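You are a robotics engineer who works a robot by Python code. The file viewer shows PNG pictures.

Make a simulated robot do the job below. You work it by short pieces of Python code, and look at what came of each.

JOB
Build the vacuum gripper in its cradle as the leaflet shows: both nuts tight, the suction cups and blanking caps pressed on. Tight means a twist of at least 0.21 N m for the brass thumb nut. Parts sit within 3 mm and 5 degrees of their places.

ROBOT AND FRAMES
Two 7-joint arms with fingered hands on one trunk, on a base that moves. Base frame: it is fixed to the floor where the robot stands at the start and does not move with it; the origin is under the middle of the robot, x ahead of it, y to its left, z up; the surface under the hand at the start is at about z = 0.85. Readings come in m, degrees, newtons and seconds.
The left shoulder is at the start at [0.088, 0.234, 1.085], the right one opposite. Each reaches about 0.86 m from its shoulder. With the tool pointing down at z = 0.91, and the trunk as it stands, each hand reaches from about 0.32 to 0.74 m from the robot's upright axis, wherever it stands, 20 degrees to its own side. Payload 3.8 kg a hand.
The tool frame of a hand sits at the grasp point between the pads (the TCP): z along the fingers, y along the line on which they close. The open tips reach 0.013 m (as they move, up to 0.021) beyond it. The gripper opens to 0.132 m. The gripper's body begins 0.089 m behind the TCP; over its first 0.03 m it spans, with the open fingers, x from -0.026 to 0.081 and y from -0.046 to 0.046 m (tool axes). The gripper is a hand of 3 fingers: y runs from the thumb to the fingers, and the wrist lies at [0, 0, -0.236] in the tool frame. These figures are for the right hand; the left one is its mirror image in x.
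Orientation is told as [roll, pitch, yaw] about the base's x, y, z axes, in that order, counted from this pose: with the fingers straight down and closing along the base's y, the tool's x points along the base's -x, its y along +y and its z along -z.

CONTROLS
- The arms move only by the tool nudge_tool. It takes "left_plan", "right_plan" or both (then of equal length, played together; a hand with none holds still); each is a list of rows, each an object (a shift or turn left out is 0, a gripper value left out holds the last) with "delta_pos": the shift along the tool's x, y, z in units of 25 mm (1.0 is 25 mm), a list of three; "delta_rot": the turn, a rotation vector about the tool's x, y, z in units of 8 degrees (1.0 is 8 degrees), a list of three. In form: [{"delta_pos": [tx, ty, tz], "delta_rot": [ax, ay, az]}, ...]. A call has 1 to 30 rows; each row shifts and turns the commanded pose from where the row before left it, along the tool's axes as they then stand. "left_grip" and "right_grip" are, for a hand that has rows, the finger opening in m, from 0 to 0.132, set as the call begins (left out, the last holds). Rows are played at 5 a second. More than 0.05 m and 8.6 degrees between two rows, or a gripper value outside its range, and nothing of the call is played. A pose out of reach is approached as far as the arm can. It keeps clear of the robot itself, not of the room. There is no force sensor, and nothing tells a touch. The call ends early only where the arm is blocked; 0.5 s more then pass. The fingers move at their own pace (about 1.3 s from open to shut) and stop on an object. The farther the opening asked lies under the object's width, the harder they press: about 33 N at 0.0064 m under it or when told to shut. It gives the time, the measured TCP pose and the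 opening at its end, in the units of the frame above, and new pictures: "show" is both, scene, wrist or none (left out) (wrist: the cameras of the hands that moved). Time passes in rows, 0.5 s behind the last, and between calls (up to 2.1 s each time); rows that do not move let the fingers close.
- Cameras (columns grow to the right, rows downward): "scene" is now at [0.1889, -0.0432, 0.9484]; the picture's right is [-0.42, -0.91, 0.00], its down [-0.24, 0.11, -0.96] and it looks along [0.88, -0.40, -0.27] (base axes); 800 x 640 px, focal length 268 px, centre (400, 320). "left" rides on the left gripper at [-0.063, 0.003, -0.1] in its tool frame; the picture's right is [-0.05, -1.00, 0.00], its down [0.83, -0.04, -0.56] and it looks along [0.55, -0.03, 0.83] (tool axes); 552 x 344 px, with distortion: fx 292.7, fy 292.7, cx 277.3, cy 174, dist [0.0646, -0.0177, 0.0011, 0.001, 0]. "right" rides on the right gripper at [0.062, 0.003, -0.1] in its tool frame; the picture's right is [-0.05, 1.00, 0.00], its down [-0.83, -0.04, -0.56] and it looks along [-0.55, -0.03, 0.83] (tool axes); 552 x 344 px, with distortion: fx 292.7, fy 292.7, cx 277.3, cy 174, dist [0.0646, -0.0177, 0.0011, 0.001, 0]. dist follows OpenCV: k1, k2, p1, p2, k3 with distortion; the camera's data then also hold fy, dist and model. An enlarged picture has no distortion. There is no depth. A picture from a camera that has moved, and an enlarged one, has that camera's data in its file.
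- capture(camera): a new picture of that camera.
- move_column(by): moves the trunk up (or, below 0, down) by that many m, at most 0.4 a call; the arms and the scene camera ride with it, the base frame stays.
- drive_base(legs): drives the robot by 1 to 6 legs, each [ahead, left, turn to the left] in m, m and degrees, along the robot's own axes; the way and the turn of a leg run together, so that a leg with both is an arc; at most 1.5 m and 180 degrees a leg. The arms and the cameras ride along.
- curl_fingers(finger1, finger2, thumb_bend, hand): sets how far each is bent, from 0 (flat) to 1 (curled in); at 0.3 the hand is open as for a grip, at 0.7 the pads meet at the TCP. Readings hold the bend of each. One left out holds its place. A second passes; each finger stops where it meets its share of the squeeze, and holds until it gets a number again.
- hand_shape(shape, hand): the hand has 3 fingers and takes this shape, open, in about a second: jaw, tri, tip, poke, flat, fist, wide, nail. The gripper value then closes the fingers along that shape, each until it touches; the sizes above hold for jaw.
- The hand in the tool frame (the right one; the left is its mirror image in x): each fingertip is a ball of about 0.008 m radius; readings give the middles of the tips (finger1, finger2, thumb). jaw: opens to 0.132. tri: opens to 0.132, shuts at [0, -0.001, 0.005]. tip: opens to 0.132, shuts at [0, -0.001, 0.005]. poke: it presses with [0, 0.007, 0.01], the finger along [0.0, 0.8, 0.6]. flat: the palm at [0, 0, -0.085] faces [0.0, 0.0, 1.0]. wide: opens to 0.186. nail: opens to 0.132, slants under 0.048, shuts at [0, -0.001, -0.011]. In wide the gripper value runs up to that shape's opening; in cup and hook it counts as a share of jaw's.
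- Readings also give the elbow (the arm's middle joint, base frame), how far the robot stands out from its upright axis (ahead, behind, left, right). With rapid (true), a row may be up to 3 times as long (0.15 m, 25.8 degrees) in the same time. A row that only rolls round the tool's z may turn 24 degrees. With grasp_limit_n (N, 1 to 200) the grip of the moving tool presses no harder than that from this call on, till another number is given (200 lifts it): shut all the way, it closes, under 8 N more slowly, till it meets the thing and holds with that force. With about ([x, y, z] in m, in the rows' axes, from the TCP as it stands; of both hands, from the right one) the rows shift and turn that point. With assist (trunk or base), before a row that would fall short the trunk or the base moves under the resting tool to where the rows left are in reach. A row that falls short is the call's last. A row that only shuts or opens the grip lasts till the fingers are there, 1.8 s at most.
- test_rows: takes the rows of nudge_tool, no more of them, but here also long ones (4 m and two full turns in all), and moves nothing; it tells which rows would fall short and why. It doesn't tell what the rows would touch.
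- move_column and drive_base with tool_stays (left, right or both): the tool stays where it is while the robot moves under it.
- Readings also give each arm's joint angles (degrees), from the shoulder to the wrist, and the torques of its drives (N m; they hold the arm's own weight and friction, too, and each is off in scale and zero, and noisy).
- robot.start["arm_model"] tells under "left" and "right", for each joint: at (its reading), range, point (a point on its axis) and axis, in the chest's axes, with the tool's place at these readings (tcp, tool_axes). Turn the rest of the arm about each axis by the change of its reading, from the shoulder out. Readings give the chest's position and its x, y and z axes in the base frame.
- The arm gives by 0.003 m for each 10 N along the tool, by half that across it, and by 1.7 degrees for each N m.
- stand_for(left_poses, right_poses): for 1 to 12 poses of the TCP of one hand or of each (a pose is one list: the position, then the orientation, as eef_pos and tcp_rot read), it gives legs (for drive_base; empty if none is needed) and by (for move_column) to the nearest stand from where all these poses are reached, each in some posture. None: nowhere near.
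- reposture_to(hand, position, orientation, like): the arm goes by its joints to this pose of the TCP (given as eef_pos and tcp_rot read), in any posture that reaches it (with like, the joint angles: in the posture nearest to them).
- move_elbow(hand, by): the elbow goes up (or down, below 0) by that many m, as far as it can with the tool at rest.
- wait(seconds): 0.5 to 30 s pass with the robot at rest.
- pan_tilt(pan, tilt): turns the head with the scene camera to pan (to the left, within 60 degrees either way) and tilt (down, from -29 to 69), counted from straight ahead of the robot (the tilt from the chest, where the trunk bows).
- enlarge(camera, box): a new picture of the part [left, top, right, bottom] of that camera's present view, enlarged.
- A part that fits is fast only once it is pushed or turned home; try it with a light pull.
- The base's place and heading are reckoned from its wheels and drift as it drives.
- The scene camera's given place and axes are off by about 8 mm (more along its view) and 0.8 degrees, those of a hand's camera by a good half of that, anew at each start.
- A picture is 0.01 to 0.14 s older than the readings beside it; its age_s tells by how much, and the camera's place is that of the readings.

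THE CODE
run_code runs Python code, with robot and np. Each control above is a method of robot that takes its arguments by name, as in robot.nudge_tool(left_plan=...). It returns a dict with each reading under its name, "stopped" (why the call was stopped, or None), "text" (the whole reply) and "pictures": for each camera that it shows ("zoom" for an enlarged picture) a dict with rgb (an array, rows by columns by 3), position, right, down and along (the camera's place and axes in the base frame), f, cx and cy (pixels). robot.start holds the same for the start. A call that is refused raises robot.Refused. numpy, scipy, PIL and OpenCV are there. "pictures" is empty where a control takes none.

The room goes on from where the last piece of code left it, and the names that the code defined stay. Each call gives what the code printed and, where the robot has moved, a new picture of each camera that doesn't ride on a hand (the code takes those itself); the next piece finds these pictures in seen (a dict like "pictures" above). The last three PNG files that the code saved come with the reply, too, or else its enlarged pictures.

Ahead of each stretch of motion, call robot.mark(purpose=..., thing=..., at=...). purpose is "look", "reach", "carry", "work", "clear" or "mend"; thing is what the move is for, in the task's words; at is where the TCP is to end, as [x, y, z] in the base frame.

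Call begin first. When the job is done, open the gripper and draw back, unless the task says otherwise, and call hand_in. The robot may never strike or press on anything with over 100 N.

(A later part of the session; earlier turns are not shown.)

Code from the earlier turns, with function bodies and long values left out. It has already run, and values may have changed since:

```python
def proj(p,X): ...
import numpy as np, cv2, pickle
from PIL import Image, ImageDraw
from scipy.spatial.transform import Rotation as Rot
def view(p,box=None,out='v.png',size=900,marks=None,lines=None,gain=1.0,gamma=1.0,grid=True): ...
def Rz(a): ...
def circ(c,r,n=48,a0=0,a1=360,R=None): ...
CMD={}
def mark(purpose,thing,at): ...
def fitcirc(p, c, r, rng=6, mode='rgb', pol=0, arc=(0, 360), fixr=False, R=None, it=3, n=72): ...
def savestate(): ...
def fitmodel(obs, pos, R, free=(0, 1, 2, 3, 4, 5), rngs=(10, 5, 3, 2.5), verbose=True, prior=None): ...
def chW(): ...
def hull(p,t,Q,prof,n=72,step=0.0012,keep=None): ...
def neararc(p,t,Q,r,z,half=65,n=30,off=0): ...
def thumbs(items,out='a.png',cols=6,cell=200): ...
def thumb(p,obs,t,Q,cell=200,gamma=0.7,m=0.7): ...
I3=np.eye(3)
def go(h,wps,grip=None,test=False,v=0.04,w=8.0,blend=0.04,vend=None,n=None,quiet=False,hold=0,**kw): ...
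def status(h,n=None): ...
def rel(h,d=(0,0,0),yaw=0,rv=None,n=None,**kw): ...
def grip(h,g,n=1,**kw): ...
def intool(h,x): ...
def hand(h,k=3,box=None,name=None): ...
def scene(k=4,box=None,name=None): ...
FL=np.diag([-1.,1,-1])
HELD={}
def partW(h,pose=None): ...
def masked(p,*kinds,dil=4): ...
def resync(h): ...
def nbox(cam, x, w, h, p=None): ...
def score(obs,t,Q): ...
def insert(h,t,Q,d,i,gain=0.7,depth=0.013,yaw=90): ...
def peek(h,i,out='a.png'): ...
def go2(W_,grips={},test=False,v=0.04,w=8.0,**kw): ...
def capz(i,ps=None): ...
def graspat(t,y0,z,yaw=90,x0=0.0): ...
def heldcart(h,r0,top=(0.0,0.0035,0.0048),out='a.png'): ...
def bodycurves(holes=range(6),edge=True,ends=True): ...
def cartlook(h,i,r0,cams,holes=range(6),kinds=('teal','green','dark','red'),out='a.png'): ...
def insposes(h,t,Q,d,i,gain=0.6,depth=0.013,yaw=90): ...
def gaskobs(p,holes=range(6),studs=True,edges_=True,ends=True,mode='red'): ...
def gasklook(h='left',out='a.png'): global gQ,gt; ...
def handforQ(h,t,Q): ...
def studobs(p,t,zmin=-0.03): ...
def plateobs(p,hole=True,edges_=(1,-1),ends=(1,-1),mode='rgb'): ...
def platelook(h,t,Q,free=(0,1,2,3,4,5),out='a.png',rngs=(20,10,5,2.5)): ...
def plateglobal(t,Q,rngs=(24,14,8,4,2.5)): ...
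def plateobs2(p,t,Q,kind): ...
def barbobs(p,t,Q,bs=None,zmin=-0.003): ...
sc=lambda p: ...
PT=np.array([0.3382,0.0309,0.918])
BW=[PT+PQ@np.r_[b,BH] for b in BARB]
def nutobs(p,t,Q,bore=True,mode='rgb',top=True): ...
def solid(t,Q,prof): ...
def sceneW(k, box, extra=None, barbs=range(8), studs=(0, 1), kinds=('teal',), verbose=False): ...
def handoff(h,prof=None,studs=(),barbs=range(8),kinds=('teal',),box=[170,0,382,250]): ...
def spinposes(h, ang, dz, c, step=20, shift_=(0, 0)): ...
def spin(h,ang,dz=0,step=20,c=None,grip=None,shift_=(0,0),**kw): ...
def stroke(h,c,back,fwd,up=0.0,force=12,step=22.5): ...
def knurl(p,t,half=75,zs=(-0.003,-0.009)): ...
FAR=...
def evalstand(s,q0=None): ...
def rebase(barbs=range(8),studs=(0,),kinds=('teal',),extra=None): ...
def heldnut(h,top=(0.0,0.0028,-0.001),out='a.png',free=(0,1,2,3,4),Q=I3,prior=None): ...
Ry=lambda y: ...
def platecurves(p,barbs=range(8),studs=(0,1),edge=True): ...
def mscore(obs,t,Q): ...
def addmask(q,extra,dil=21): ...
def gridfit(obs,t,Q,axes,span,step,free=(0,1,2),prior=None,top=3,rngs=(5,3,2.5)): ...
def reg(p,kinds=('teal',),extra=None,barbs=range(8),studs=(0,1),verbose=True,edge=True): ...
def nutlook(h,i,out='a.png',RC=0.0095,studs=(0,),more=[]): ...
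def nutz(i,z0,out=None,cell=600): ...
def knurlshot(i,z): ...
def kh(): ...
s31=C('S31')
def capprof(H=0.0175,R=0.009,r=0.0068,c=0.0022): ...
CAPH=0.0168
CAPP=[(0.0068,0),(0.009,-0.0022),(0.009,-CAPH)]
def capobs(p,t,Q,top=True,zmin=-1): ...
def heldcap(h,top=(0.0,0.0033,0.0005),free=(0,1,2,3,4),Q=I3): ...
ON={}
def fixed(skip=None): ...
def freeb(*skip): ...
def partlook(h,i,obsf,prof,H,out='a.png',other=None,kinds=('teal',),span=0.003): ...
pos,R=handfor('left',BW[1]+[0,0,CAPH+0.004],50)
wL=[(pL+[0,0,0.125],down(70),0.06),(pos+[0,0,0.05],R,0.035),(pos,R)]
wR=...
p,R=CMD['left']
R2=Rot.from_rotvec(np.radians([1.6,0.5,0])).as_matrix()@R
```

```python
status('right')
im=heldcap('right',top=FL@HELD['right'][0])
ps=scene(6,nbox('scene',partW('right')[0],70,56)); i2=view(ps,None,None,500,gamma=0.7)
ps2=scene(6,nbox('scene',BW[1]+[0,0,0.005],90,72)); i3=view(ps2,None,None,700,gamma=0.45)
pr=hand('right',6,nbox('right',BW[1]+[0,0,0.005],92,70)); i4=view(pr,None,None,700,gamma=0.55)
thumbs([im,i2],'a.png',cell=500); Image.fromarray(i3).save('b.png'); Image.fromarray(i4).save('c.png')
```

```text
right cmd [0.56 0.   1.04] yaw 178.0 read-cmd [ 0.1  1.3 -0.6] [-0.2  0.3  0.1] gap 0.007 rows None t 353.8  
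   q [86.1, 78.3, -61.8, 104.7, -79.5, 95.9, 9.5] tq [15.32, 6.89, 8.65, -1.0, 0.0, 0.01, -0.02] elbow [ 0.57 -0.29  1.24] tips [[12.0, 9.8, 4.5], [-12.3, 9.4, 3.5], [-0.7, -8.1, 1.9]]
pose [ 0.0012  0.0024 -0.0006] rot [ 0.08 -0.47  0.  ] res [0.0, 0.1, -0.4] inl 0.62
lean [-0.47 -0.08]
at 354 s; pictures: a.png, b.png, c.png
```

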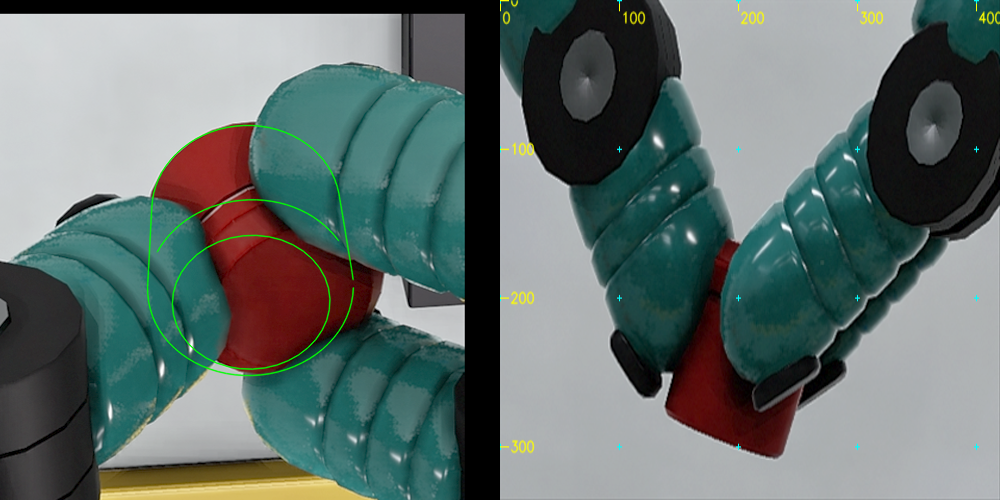

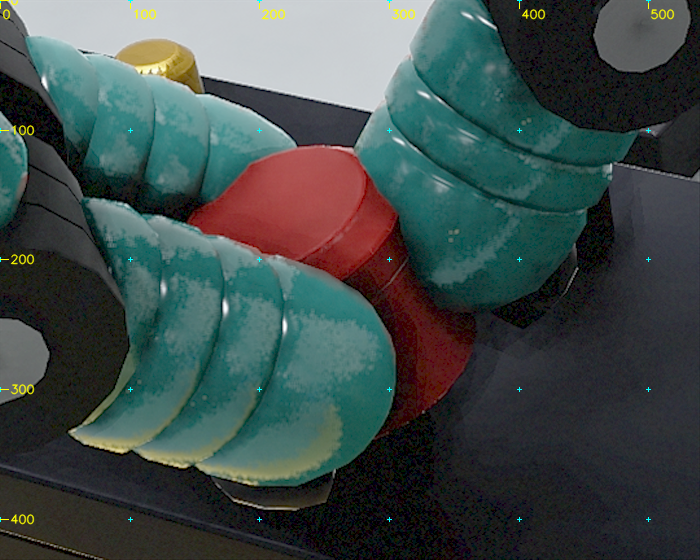

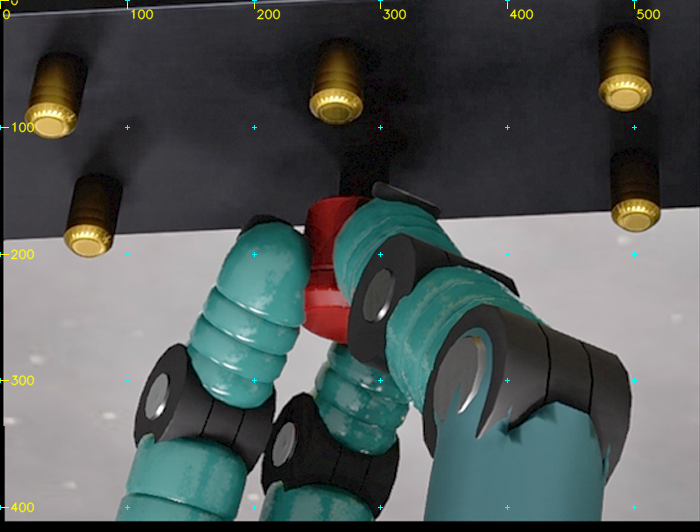

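```python
code='''
def capobs2(p,t,Q):
    o=[(p,k,'red') for k in hull(p,t,Q,CAPP,step=0.0006)]
    if (p['position']-t)@Q[:,2]>0.02: o+=[(p,circ([0,0,0],0.0068,40))]
    o+=[(p,neararc(p,t,Q,0.009,-0.0022,half=70)),(p,neararc(p,t,Q,0.009,-0.0053,half=70))]
    return o
def multifit(PS,t0,obsf,H,leans,verbose=True):
    best=None; c0=t0-[0,0,H/2]
    for lu,lv in leans:
        Q=Rot.from_rotvec(np.radians([-lv,lu,0])).as_matrix(); t=c0+Q@[0,0,H/2]
        for rg in ((14,8),(5,3)):
            obs=sum([obsf(p,t,Q) for p in PS],[]); t,Q=fitmodel(obs,t,Q,free=(0,1,2,3,4),rngs=rg,verbose=False)
        s=mscore(sum([obsf(p,t,Q) for p in PS],[]),t,Q)
        if best is None or s>best[0]: best=(s,t,Q)
    s,t,Q=best; obs=sum([obsf(p,t,Q) for p in PS],[]); t,Q=fitmodel(obs,t,Q,free=(0,1,2,3,4),rngs=(3,2.5),verbose=verbose)
    return t,Q,[thumb(p,obs,t,Q,450,gamma=0.55,m=1.0) for p in PS]
'''
open('lib45.py','w').write(code); exec(code)
t,Q=partW('left'); ex=[solid(t,Q,CAPP)]+fixed(); bs=freeb(1)
a=reg(hand('left',4,[150,0,402,344]),extra=ex,studs=(),barbs=bs,verbose=False)
b=masked(sceneW(6,nbox('scene',BW[1]+[0,0,0.005],133,106),extra=ex,studs=(),barbs=bs),'teal')
c=reg(hand('right',6,nbox('right',BW[1]+[0,0,0.005],140,100)),extra=ex,studs=(),barbs=bs,verbose=True)
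tL,QL,ims=multifit([a,b,c],BW[1]+[-0.001,0.0005,0.0145],capobs2,CAPH,[(-3,3),(-6,6),(-9,9),(-12,10),(-7,11)])
print('top',(tL-BW[1])*1e3,'mouth',(tL+QL@[0,0,-CAPH]-BW[1])*1e3,'lean',np.degrees(QL[:2,2]))
a2=masked(hand('right',5,[222,112,332,222]),'teal',dil=3); b2=masked(sceneW(6,nbox('scene',partW('right')[0],70,56),extra=ex,studs=(),barbs=bs),'teal')
tR,QR,ims2=multifit([a2,b2],partW('right')[0],capobs2,CAPH,[(0,-12),(0,-17),(0,-22),(5,-17),(-5,-17)])
print(intool('right',tR)*1e3,np.degrees(QR[:2,2]))
thumbs(ims+ims2,'a.png',cols=3,cell=450)
```

```text
pose [-0.0001 -0.0004  0.0005] rot [0. 0. 0.] res [-1.2, 1.2, None, 1.1, None, -0.6, 1.4, None, -1.4, -0.4, 0.3, None] inl 0.49
pose [0.32   0.0549 0.9431] rot [-8.79 -9.91 -0.07] res [-0.0, 1.1, -1.4, 0.8, 1.3, 0.6, -0.2, -1.4, 0.8, 1.0, -2.6, -1.6] inl 0.49
top [-3.264   2.0286 14.0035] mouth [-0.3863 -0.529  -2.3494] lean [-9.8145  8.7225]
pose [ 0.5598 -0.006   1.0411] rot [14.02 -0.81  0.15] res [0.2, 1.1, -0.5, -0.3, 0.0, 0.3, 1.0] inl 0.71
[-0.0398  6.0133 -1.1179] [ -0.7837 -13.8854]
at 354 s; pictures: a.png
```

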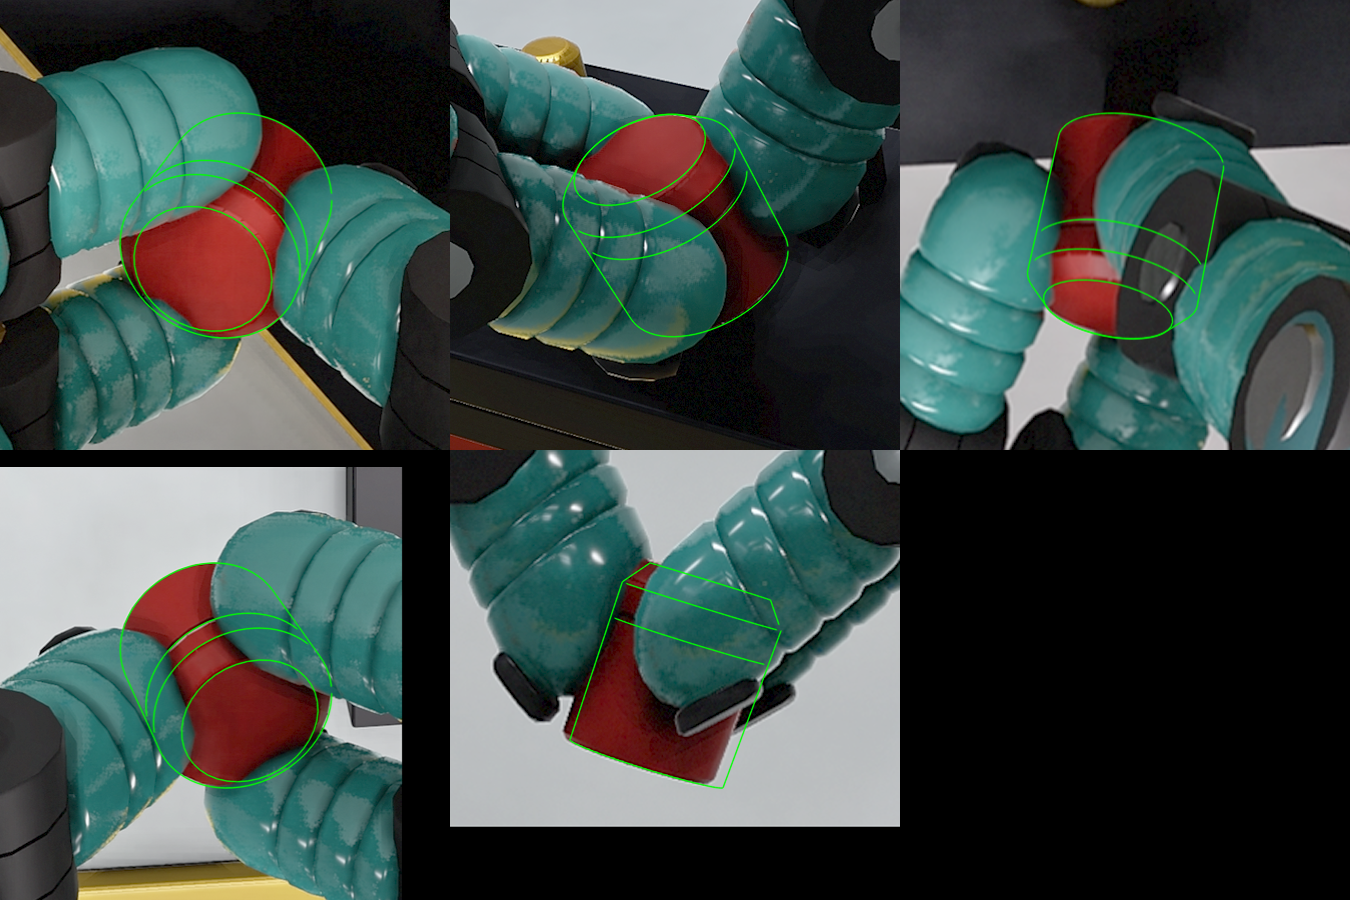

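```python
code='''
def onbarb(i,obsf,prof,H,z0,hs=('left',),leans=((0,0),),out='a.png',t0=None,own=[150,0,402,344]):
    t=BW[i]+[0,0,z0*1e-3] if t0 is None else t0; ex=[solid(t,I3,prof)]+fixed(i); bs=freeb(i); PS=[]
    for h in hs:
        near=np.linalg.norm(CMD[h][0]-t)<0.08
        ph=hand(h,4,own) if near else hand(h,6,nbox(h,t-[0,0,0.01],140,100)); PS.append(reg(ph,extra=ex,studs=(),barbs=bs,verbose=False))
        if near: print(h,'off aim',((PS[-1]['position']-ph['position'])*1e3).round(2))
    PS.append(masked(sceneW(6,nbox('scene',t-[0,0,H/2],133,106),extra=ex,studs=(),barbs=bs),'teal'))
    if np.ndim(z0)==0:
        ob=sum([obsf(p,t,I3) for p in PS],[]); zs=np.arange(-0.008,0.0081,0.0004); t=t+[0,0,zs[np.argmax([mscore(ob,t+[0,0,z_],I3) for z_ in zs])]] if len(leans)==1 else t
    t,Q,ims=multifit(PS,t,obsf,H,leans,verbose=False); m=t+Q@[0,0,-H]
    print('top',((t-BW[i])*1e3).round(2),'mouth',((m-BW[i])*1e3).round(2),'gap over plate',round((m[2]-PT[2])*1e3,2),'lean',np.degrees(Q[:2,2]).round(1))
    thumbs(ims,out,cell=450); return t,Q
'''
open('lib46.py','w').write(code); exec(code)
mark('mend','blanking cap',CMD['left'][0])
grip('left',0.0145)
tL,QL=onbarb(1,capobs2,CAPP,CAPH,12,leans=((0,0),(-5,5),(-10,9))); status('right')
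```

```text
left cmd [0.3228 0.0531 0.9409] yaw 50.0 read-cmd [ 1.2 -1.4 -0.1] [-0.1  0.1  0. ] gap 0.015 rows None t 355.0  
   q [102.9, 20.8, -80.0, 100.6, -87.8, 84.7, 10.2] tq [14.38, 3.97, 7.68, -1.02, -0.13, 0.23, 0.15] elbow [0.11 0.25 1.21] tips [[-10.8, 14.0, 4.7], [11.9, 15.3, 5.0], [0.7, -14.8, 2.9]]
left off aim [ 1.3  -1.11  0.07]
top [0.42 0.82 9.64] mouth [ 0.06  0.53 -7.15] gap over plate 3.95 lean [1.2 1. ]
right cmd [0.56 0.   1.04] yaw 178.0 read-cmd [ 0.1  1.1 -0.6] [-0.2  0.3  0.1] gap 0.0044 rows None t 355.0  
   q [86.1, 78.4, -61.8, 104.7, -79.5, 95.9, 9.5] tq [15.26, 6.82, 8.56, -0.78, -0.04, 0.03, -0.04] elbow [ 0.57 -0.29  1.24] tips [[12.0, 9.8, 4.5], [-12.2, 8.6, 3.8], [0.2, -8.4, 2.7]]
at 355 s; pictures: scene, a.png
```

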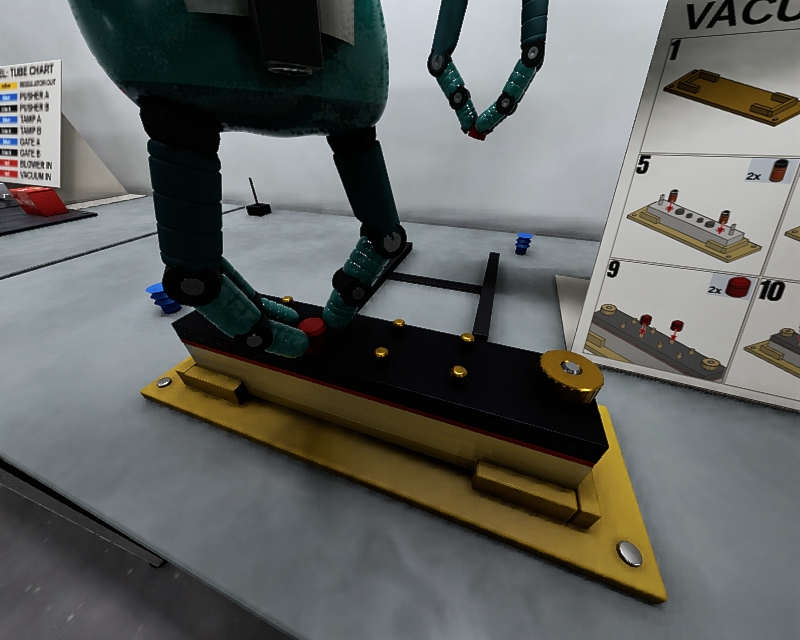

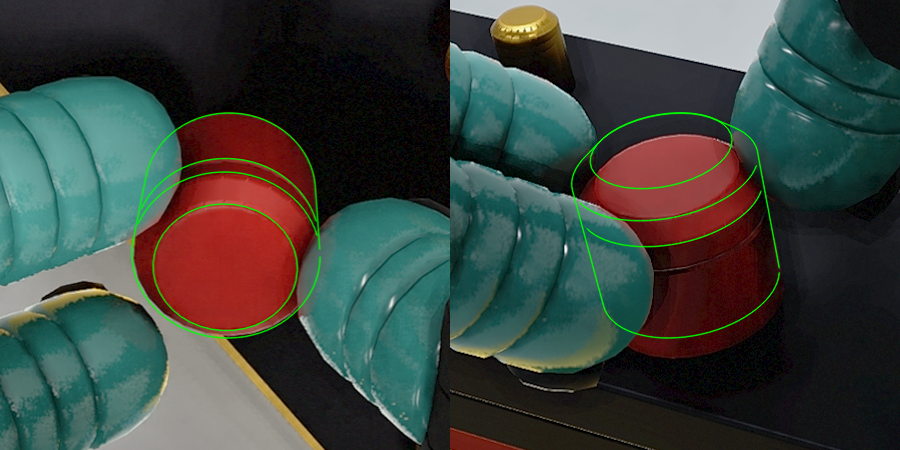

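```python
tL,QL=onbarb(1,capobs2,CAPP,CAPH,7.5)
ex=fixed()+[solid(tL,I3,CAPP)]
def rightcap(out='b.png',leans=[(0,-12),(0,-17),(0,-22),(0,-28)]):
    a2=masked(hand('right',5,[222,112,332,222]),'teal',dil=3); b2=masked(sceneW(6,nbox('scene',partW('right')[0],70,56),extra=ex,studs=(),barbs=freeb(1)),'teal')
    tR,QR,ims2=multifit([a2,b2],partW('right')[0],capobs2,CAPH,leans)
    print(intool('right',tR)*1e3,np.degrees(QR[:2,2])); thumbs(ims2,out,cell=450); return tR,QR
tR,QR=rightcap()
```

```text
left off aim [ 1.3  -1.11  0.07]
top [-0.38 -0.04  7.54] mouth [-0.4  -0.16 -9.26] gap over plate 1.84 lean [0.1 0.4]
pose [ 0.5599 -0.0062  1.0409] rot [14.31 -1.46  0.3 ] res [0.5, 0.4, -0.3, -0.0, -0.0, -0.1, -1.0] inl 0.78
[ 0.0833  6.1963 -0.9048] [ -1.4044 -14.1627]
at 355 s; pictures: a.png, b.png
```

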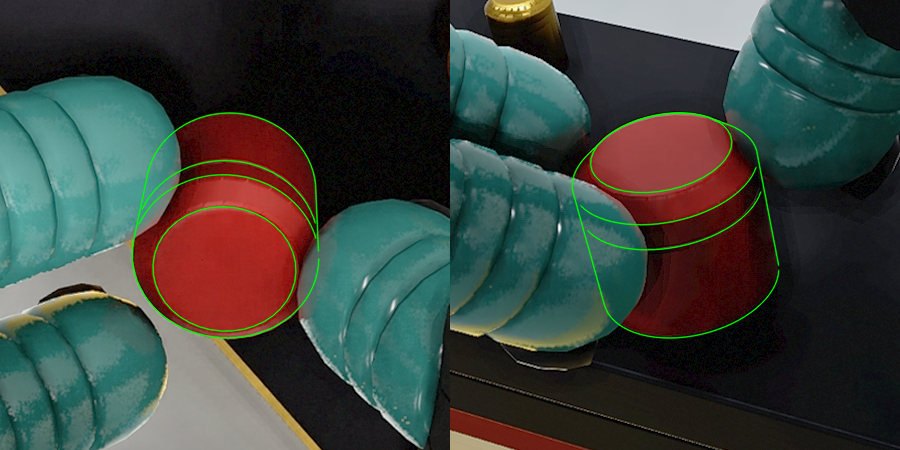

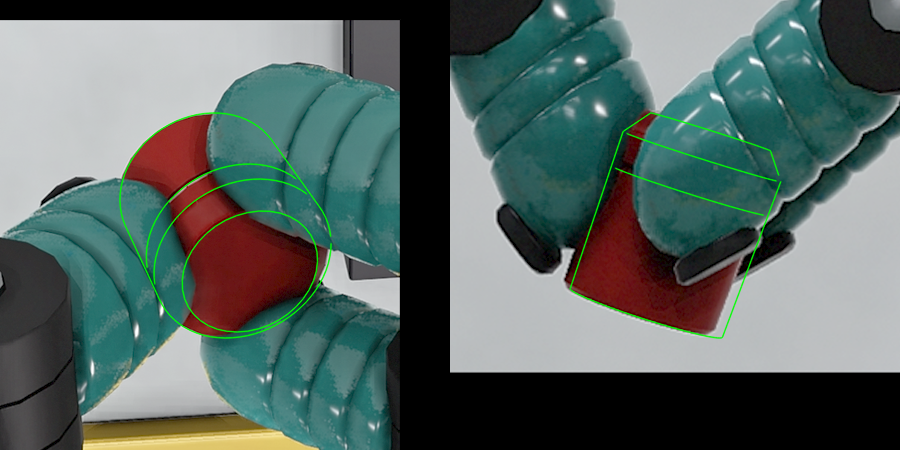

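```python
mark('work','blanking cap',CMD['left'][0]-[0,0,0.006])
rel('left',(0.2,0.1,-2.9),n=2)
grip('left',0.007,grasp_limit_n=25)
tL,QL=onbarb(1,capobs2,CAPP,CAPH,7.5,out='b.png')
rel('left',(0,0,-5.5),n=4)
tL,QL=onbarb(1,capobs2,CAPP,CAPH,6.5)
```

```text
left cmd [0.323  0.0532 0.938 ] yaw 50.0 read-cmd [ 1.7 -1.4 -0.1] [-0.1  0.1  0. ] gap 0.0149 rows 2 t 355.7  
   q [102.7, 20.6, -80.2, 100.4, -88.1, 84.5, 10.1] tq [13.83, 4.28, 7.69, -0.39, -0.1, 0.1, 0.2] elbow [0.12 0.25 1.21] tips [[-11.4, 15.3, 4.4], [11.9, 15.3, 5.0], [0.0, -16.3, 4.1]]
left cmd [0.323  0.0532 0.938 ] yaw 50.0 read-cmd [ 1.3 -3.  -0.2] [-0.1  0.1  0. ] gap 0.0128 rows None t 356.8  
   q [102.7, 20.6, -80.2, 100.4, -88.1, 84.5, 10.1] tq [13.86, 4.69, 7.17, -1.01, -0.03, 0.68, 0.21] elbow [0.12 0.25 1.21] tips [[-12.2, 11.0, 4.2], [11.4, 9.9, 4.3], [-0.6, -12.8, 1.4]]
left off aim [ 2.14 -1.32  0.35]
top [-1.17  0.24  8.81] mouth [-0.06 -0.26 -7.95] gap over plate 3.15 lean [-3.8  1.7]
left cmd [0.323  0.0532 0.9325] yaw 50.0 read-cmd [ 2.4 -1.8  3.1] [-0.2 -0.   0. ] gap 0.0125 rows 4 t 357.9  
   q [102.4, 20.5, -80.4, 100.3, -88.4, 84.2, 10.0] tq [11.58, 4.2, 4.4, -1.26, -0.31, 0.61, 0.15] elbow [0.12 0.25 1.21] tips [[-12.2, 11.0, 4.2], [11.4, 9.9, 4.3], [-0.6, -12.8, 1.4]]
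left off aim [ 1.94 -2.02  2.38]
top [-0.9   0.05  7.3 ] mouth [-0.17 -0.78 -9.47] gap over plate 1.63 lean [-2.5  2.8]
at 358 s; pictures: scene, b.png, a.png
```

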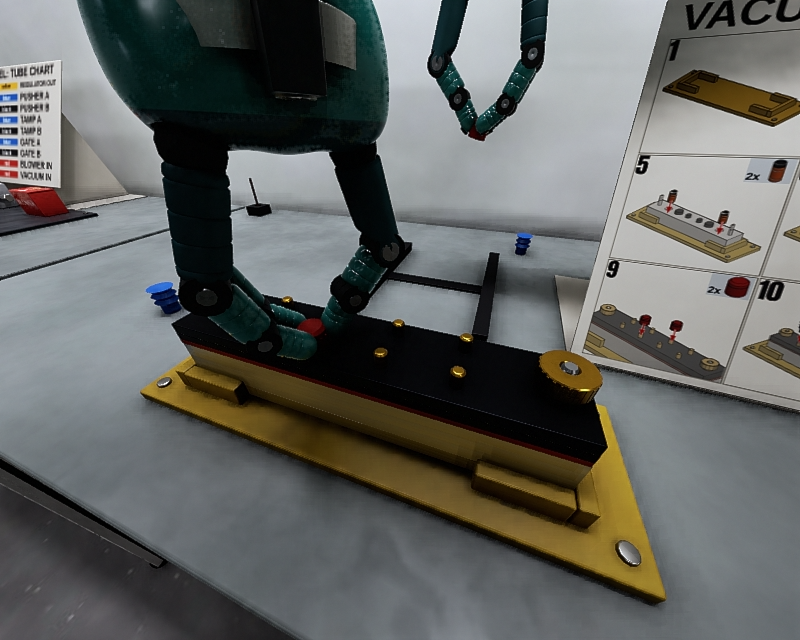

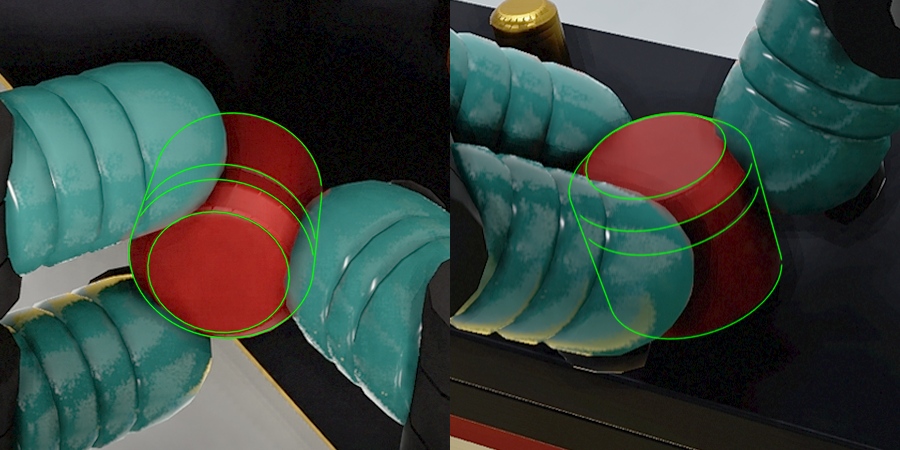

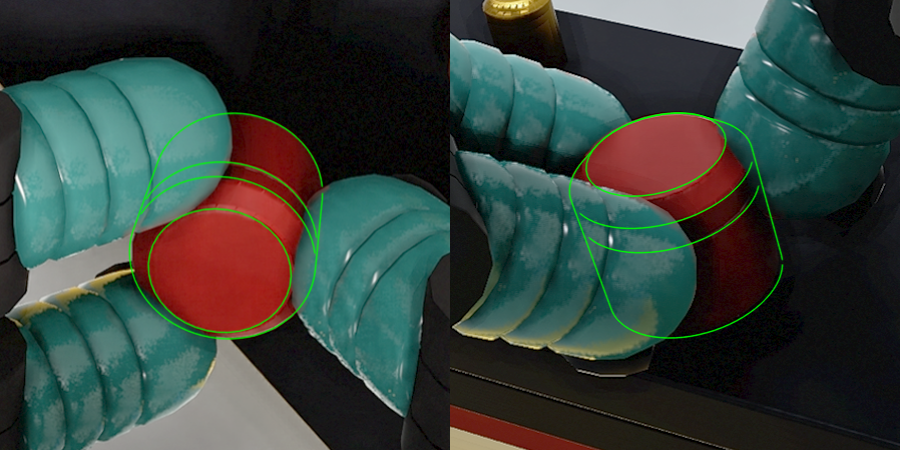

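```python
rel('left',(0,0.4,-3.5),n=3)
tL,QL=onbarb(1,capobs2,CAPP,CAPH,6.5)
```

```text
left cmd [0.323  0.0536 0.929 ] yaw 50.0 read-cmd [ 1.4 -2.   4.7] [-0.2 -0.   0.1] gap 0.0124 rows 3 t 358.7  
   q [102.2, 20.4, -80.5, 100.2, -88.6, 84.1, 10.0] tq [9.31, 5.17, 2.41, -1.05, -0.46, 0.74, 0.01] elbow [0.12 0.25 1.21] tips [[-12.2, 11.0, 4.2], [11.8, 10.2, 3.5], [-0.6, -12.8, 1.4]]
left off aim [ 1.11 -3.45  2.35]
top [-0.73 -0.15  6.57] mouth [ -0.82  -0.47 -10.22] gap over plate 0.88 lean [0.3 1.1]
at 359 s; pictures: scene, a.png
```

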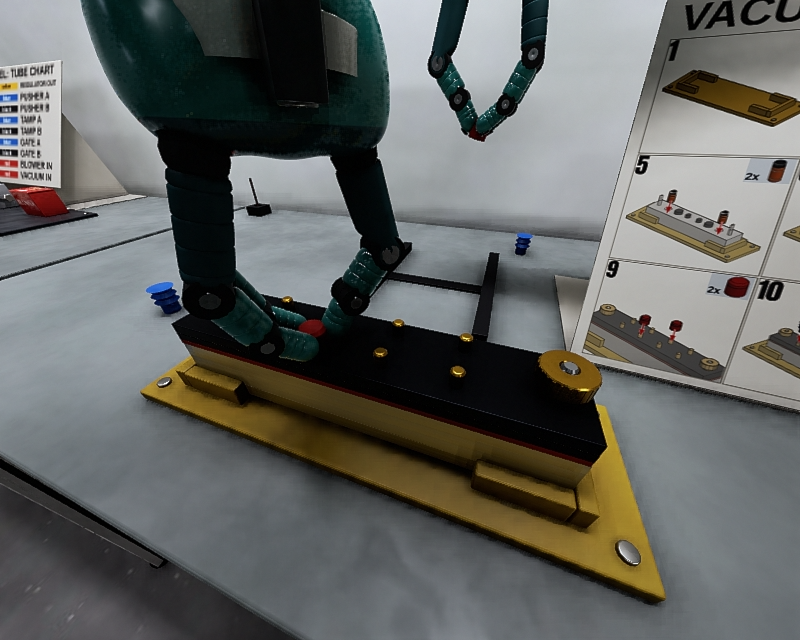

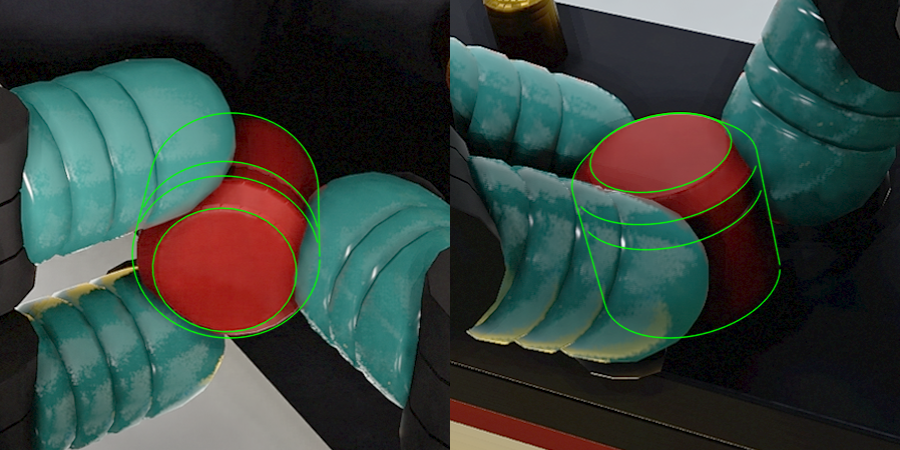

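```python
code='''
def scenez(i,obsf,prof,H,z0,out=None,cell=600,gamma=0.45,free=(0,1,2),span=0.004):
    t=BW[i]+[0,0,z0*1e-3]; ex=[solid(t,I3,prof)]+fixed(i)
    b=masked(sceneW(6,nbox('scene',t-[0,0,H/2],133,106),extra=ex,studs=(),barbs=freeb(i)),'teal')
    ob=obsf(b,t,I3); zs=np.arange(-span,span+1e-6,0.0002); t=t+[0,0,zs[np.argmax([mscore(ob,t+[0,0,z_],I3) for z_ in zs])]]
    v=t-b['position']; Qv=Rz(np.degrees(np.arctan2(v[1],v[0])))
    # free only across the view and up
    bb=dict(b); bb['position']=Qv.T@b['position']
    for k in ('right','down','along'): bb[k]=Qv.T@b[k]
    t1=Qv.T@t; ob=obsf(bb,t1,I3); t1,Q1=fitmodel(ob,t1,I3,free=(1,2,3),rngs=(6,3,2.5),verbose=False); t=Qv@t1
    print('barb',i,'top over barb mm',round((t[2]-BW[i][2])*1e3,2),'gap',round((t[2]-H-PT[2])*1e3,2),'across',round(float((Qv.T@(t-BW[i]))[1]*1e3),2),'lean across',round(float(np.degrees(Q1[1,2])),1))
    im=thumb(bb,ob,t1,Q1,cell,gamma=gamma,m=0.9)
    if out: Image.fromarray(im).save(out)
    return (t[2]-BW[i][2])*1e3,im
'''
open('lib47.py','w').write(code); exec(code)
z,_=scenez(1,capobs2,CAPP,CAPH,6.5,'a.png',800)
```

```text
barb 1 top over barb mm 6.02 gap 0.32 across 0.51 lean across 2.1
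at 359 s; pictures: a.png
```

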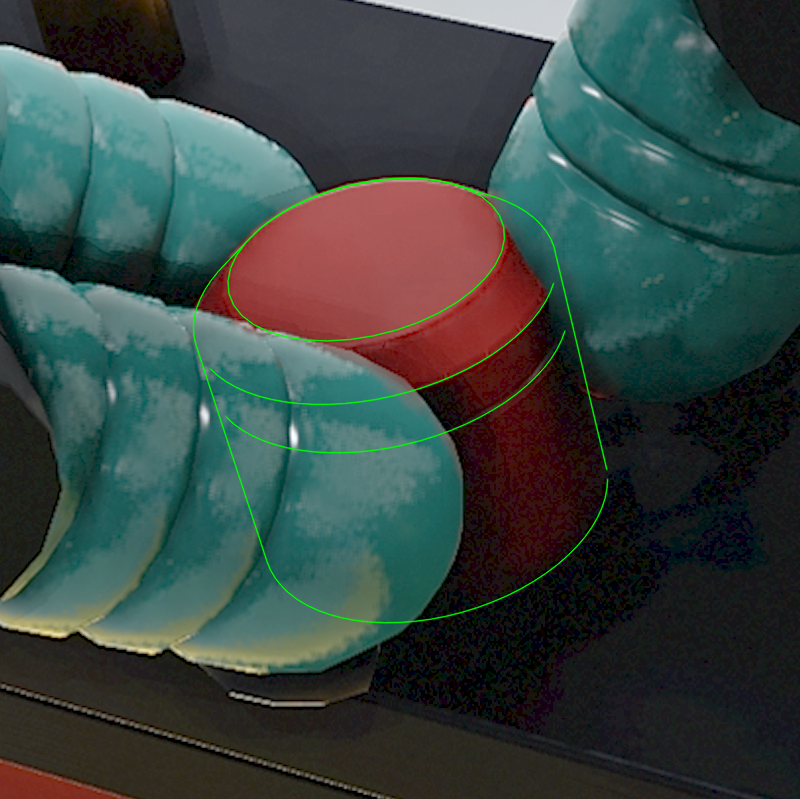

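```python
rel('left',(0,0,-2.0),n=2)
z1,i1=scenez(1,capobs2,CAPP,CAPH,6,None,600)
rel('left',(0,0,8.0),n=4)
z2,i2=scenez(1,capobs2,CAPP,CAPH,6.5,None,600); thumbs([i1,i2],'a.png',cell=600)
```

```text
left cmd [0.323  0.0536 0.927 ] yaw 50.0 read-cmd [ 1.5 -2.   6.3] [-0.2 -0.   0.1] gap 0.0124 rows 2 t 359.3  
   q [102.2, 20.4, -80.6, 100.2, -88.7, 84.1, 10.1] tq [8.65, 4.3, 1.81, -0.95, -0.47, 0.77, 0.21] elbow [0.12 0.25 1.21] tips [[-12.2, 10.0, 4.2], [11.8, 10.2, 3.5], [-0.6, -12.8, 1.4]]
barb 1 top over barb mm 5.99 gap 0.29 across 0.45 lean across 2.1
left cmd [0.323  0.0536 0.935 ] yaw 50.0 read-cmd [ 2.6 -2.9  0.5] [-0.2  0.1  0. ] gap 0.0117 rows 4 t 360.3  
   q [102.4, 20.5, -80.4, 100.4, -88.4, 84.3, 10.1] tq [14.89, 4.79, 6.95, -1.15, -0.31, 1.11, 0.14] elbow [0.11 0.25 1.21] tips [[-12.2, 10.0, 4.2], [12.3, 9.5, 4.0], [0.2, -11.8, 3.6]]
barb 1 top over barb mm 6.04 gap 0.34 across 0.47 lean across 1.5
at 360 s; pictures: scene, a.png
```

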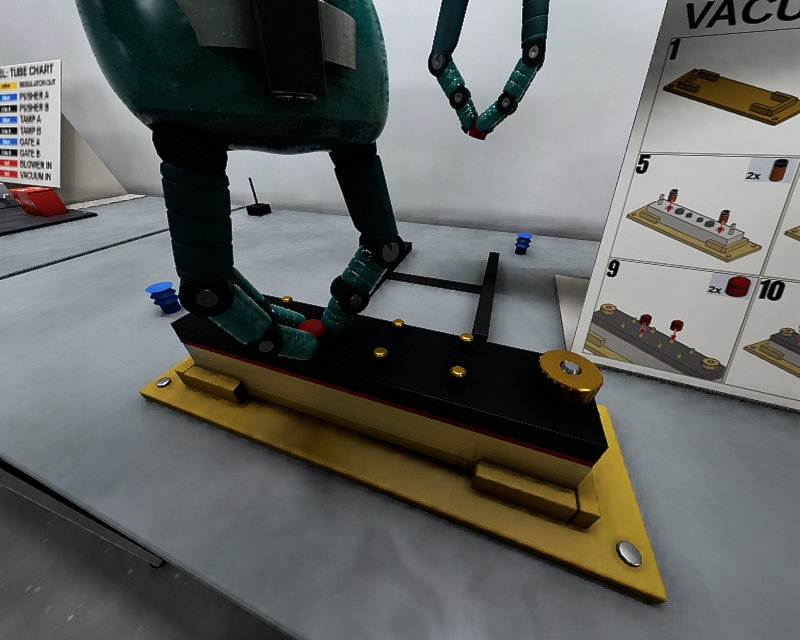

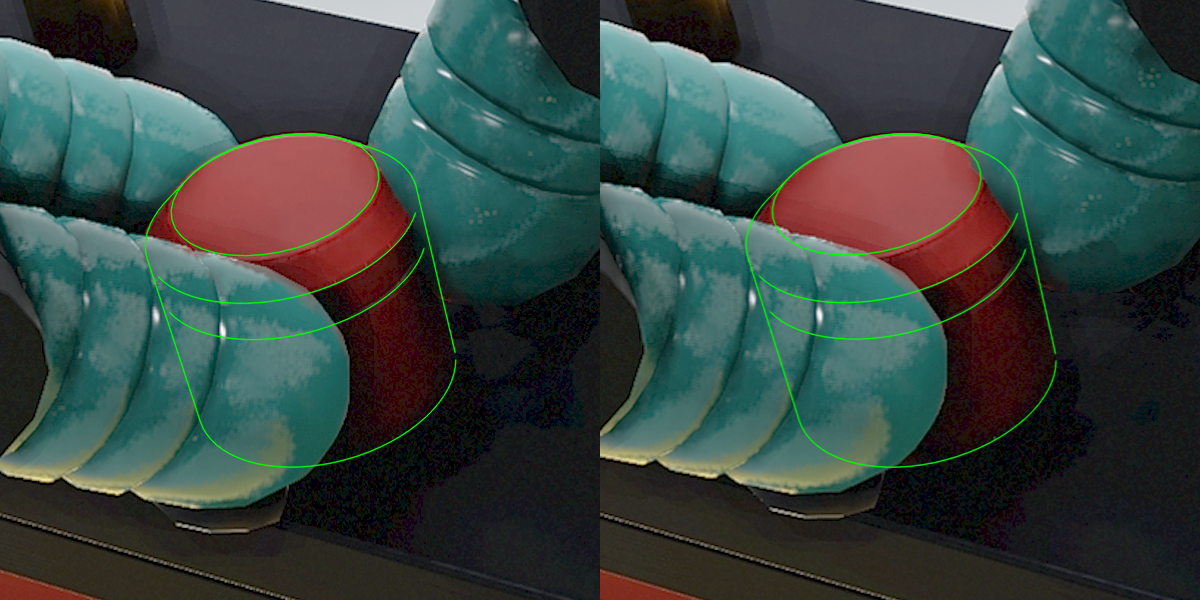

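```python
rel('left',(0,0,2.0),n=2)
z2,i2=scenez(1,capobs2,CAPP,CAPH,6.5,'a.png',600)
```

```text
left cmd [0.323  0.0536 0.937 ] yaw 50.0 read-cmd [ 2.7 -2.9 -1.2] [-0.2  0.1  0. ] gap 0.0115 rows 2 t 360.8  
   q [102.5, 20.5, -80.4, 100.4, -88.4, 84.3, 10.1] tq [14.92, 5.78, 7.57, -0.92, -0.22, 1.09, 0.15] elbow [0.11 0.25 1.21] tips [[-12.2, 10.0, 4.2], [12.3, 9.5, 4.0], [0.2, -11.8, 3.6]]
barb 1 top over barb mm 6.06 gap 0.36 across 0.46 lean across 1.6
at 361 s; pictures: scene, a.png
```

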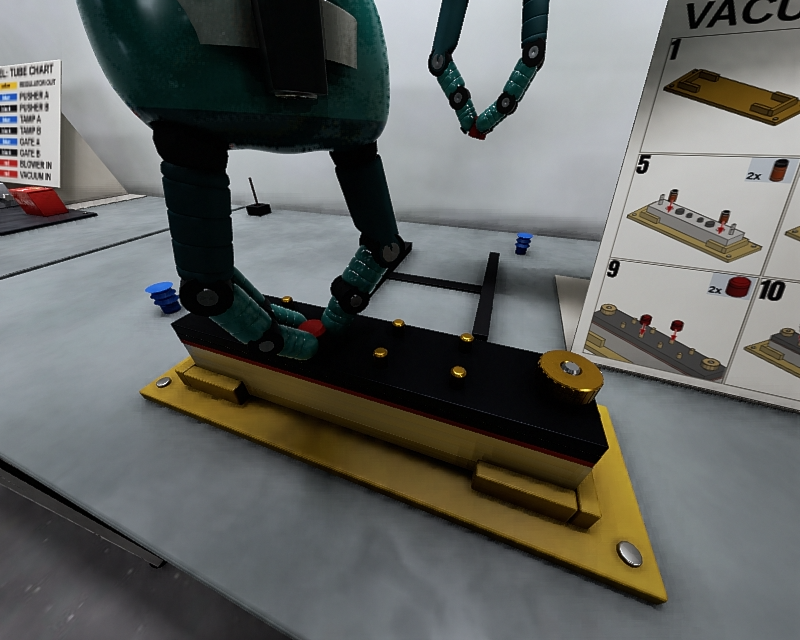

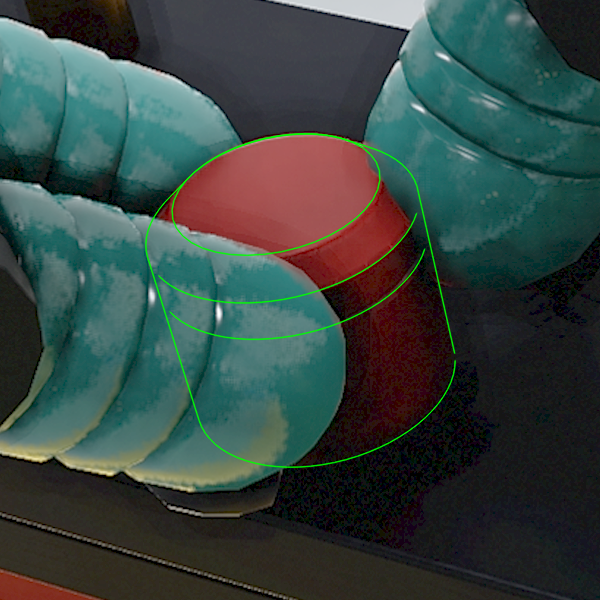

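```python
ON[1]=(BW[1]+[0,0,0.006],CAPP); savestate()
cuL=np.array([0.385,0.3127,0.8828])
b=sceneW(6,nbox('scene',cuL-[0,0,0.015],70,56),extra=fixed(),studs=(),barbs=freeb())
print(fitcirc(b,cuL,0.013,rng=8,mode='blue',arc=(-20,140)))
c4=FAR['cu4']; b4=sceneW(6,nbox('scene',c4-[0,0,0.015],50,40),extra=fixed(),studs=(),barbs=freeb())
def unproj(p,c,rng=(-0.018,0.018),zr=(0.004,-0.038),res=0.00005):
    v=c-p['position']; v[2]=0; v/=np.linalg.norm(v); l=np.array([v[1],-v[0],0])
    S,Z=np.meshgrid(np.arange(rng[0],rng[1],res),np.arange(zr[0],zr[1],-res)); uv=proj(p,c+S.ravel()[:,None]*l+Z.ravel()[:,None]*[0,0,1.])
    im=cv2.remap(p['rgb'],uv[:,0].reshape(S.shape).astype(np.float32),uv[:,1].reshape(S.shape).astype(np.float32),cv2.INTER_CUBIC); im=(255*(im/255.)**0.6).astype(np.uint8)
    for s in np.arange(-15,16,5):
        for z in np.arange(0,-36,-5):
            x,y=int((s*1e-3-rng[0])/res),int((zr[0]-z*1e-3)/res); cv2.drawMarker(im,(x,y),(255,255,0),cv2.MARKER_CROSS,7,1)
            if s==-15: cv2.putText(im,str(z),(2,y+4),0,0.45,(255,255,0),1)
    return im
Image.fromarray(np.hstack([unproj(b,cuL),unproj(s31,c4)])).save('a.png')
```

```text
(array([0.3852, 0.3116, 0.8828]), np.float64(0.012831827984931965), (0.14, 1.0))
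at 361 s; pictures: a.png
```

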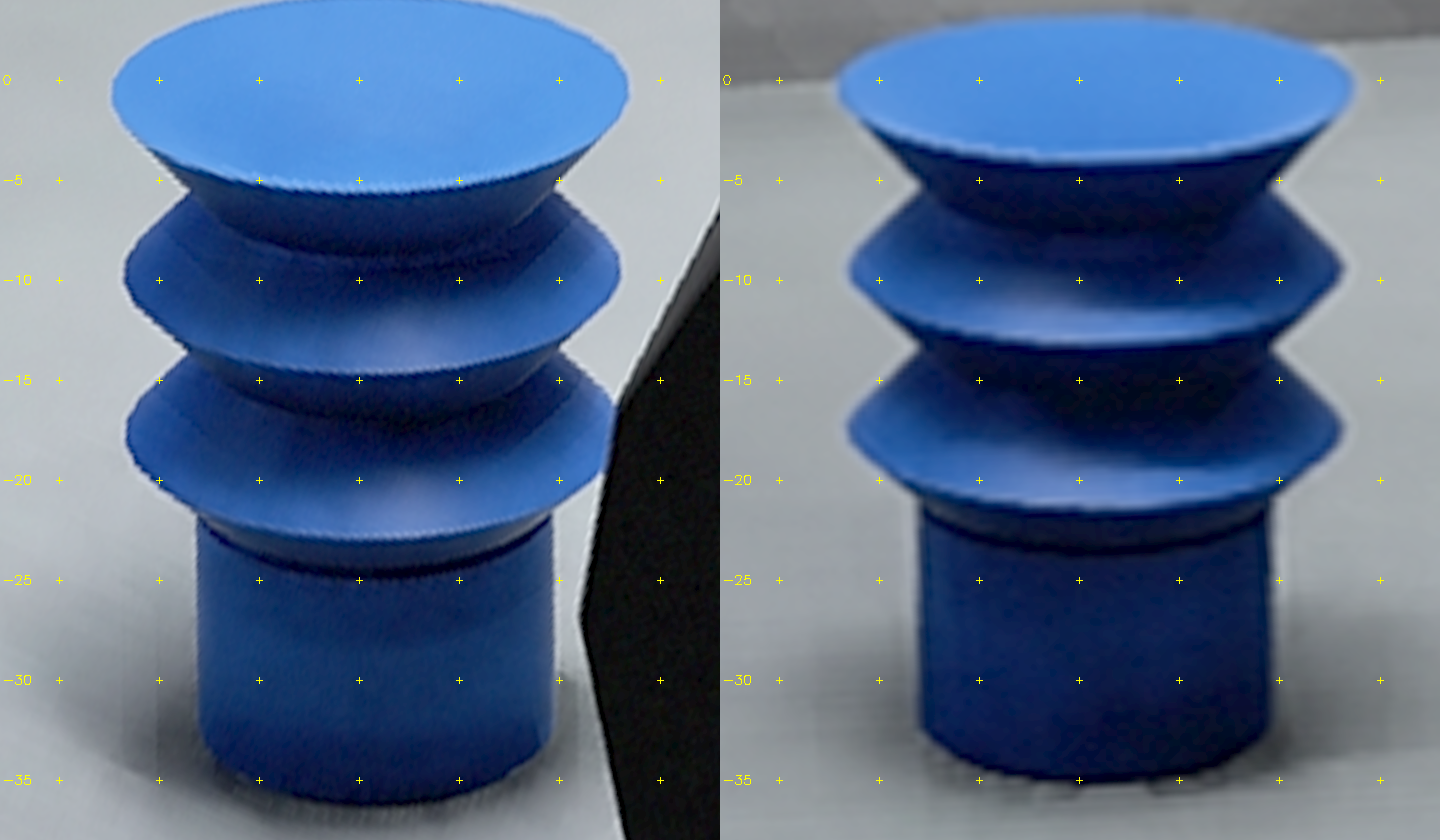

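```python
c=CMD['right'][0].copy(); bh=sceneW(6,nbox('scene',c+[0,0,0.02],133,106),extra=fixed(),studs=(),barbs=freeb())
res=0.0001; v=c-bh['position']; v[2]=0; v/=np.linalg.norm(v); l=CMD['right'][1][:,1]
S,Z=np.meshgrid(np.arange(-0.06,0.06,res),np.arange(0.06,-0.025,-res)); uv=proj(bh,c+S.ravel()[:,None]*l+Z.ravel()[:,None]*[0,0,1.])
im=cv2.remap(bh['rgb'],uv[:,0].reshape(S.shape).astype(np.float32),uv[:,1].reshape(S.shape).astype(np.float32),cv2.INTER_CUBIC); im=(255*(im/255.)**0.6).astype(np.uint8)
for s in range(-50,51,10):
    for z_ in range(50,-21,-10):
        x,y=int((s*1e-3+0.06)/res),int((0.06-z_*1e-3)/res); cv2.drawMarker(im,(x,y),(255,255,0),cv2.MARKER_CROSS,7,1)
        if s==-50: cv2.putText(im,str(z_),(2,y+4),0,0.45,(255,255,0),1)
        if z_==-20: cv2.putText(im,str(s),(x-10,y+20),0,0.45,(255,255,0),1)
Image.fromarray(im).save('a.png')
```

```text
at 361 s; pictures: a.png
```

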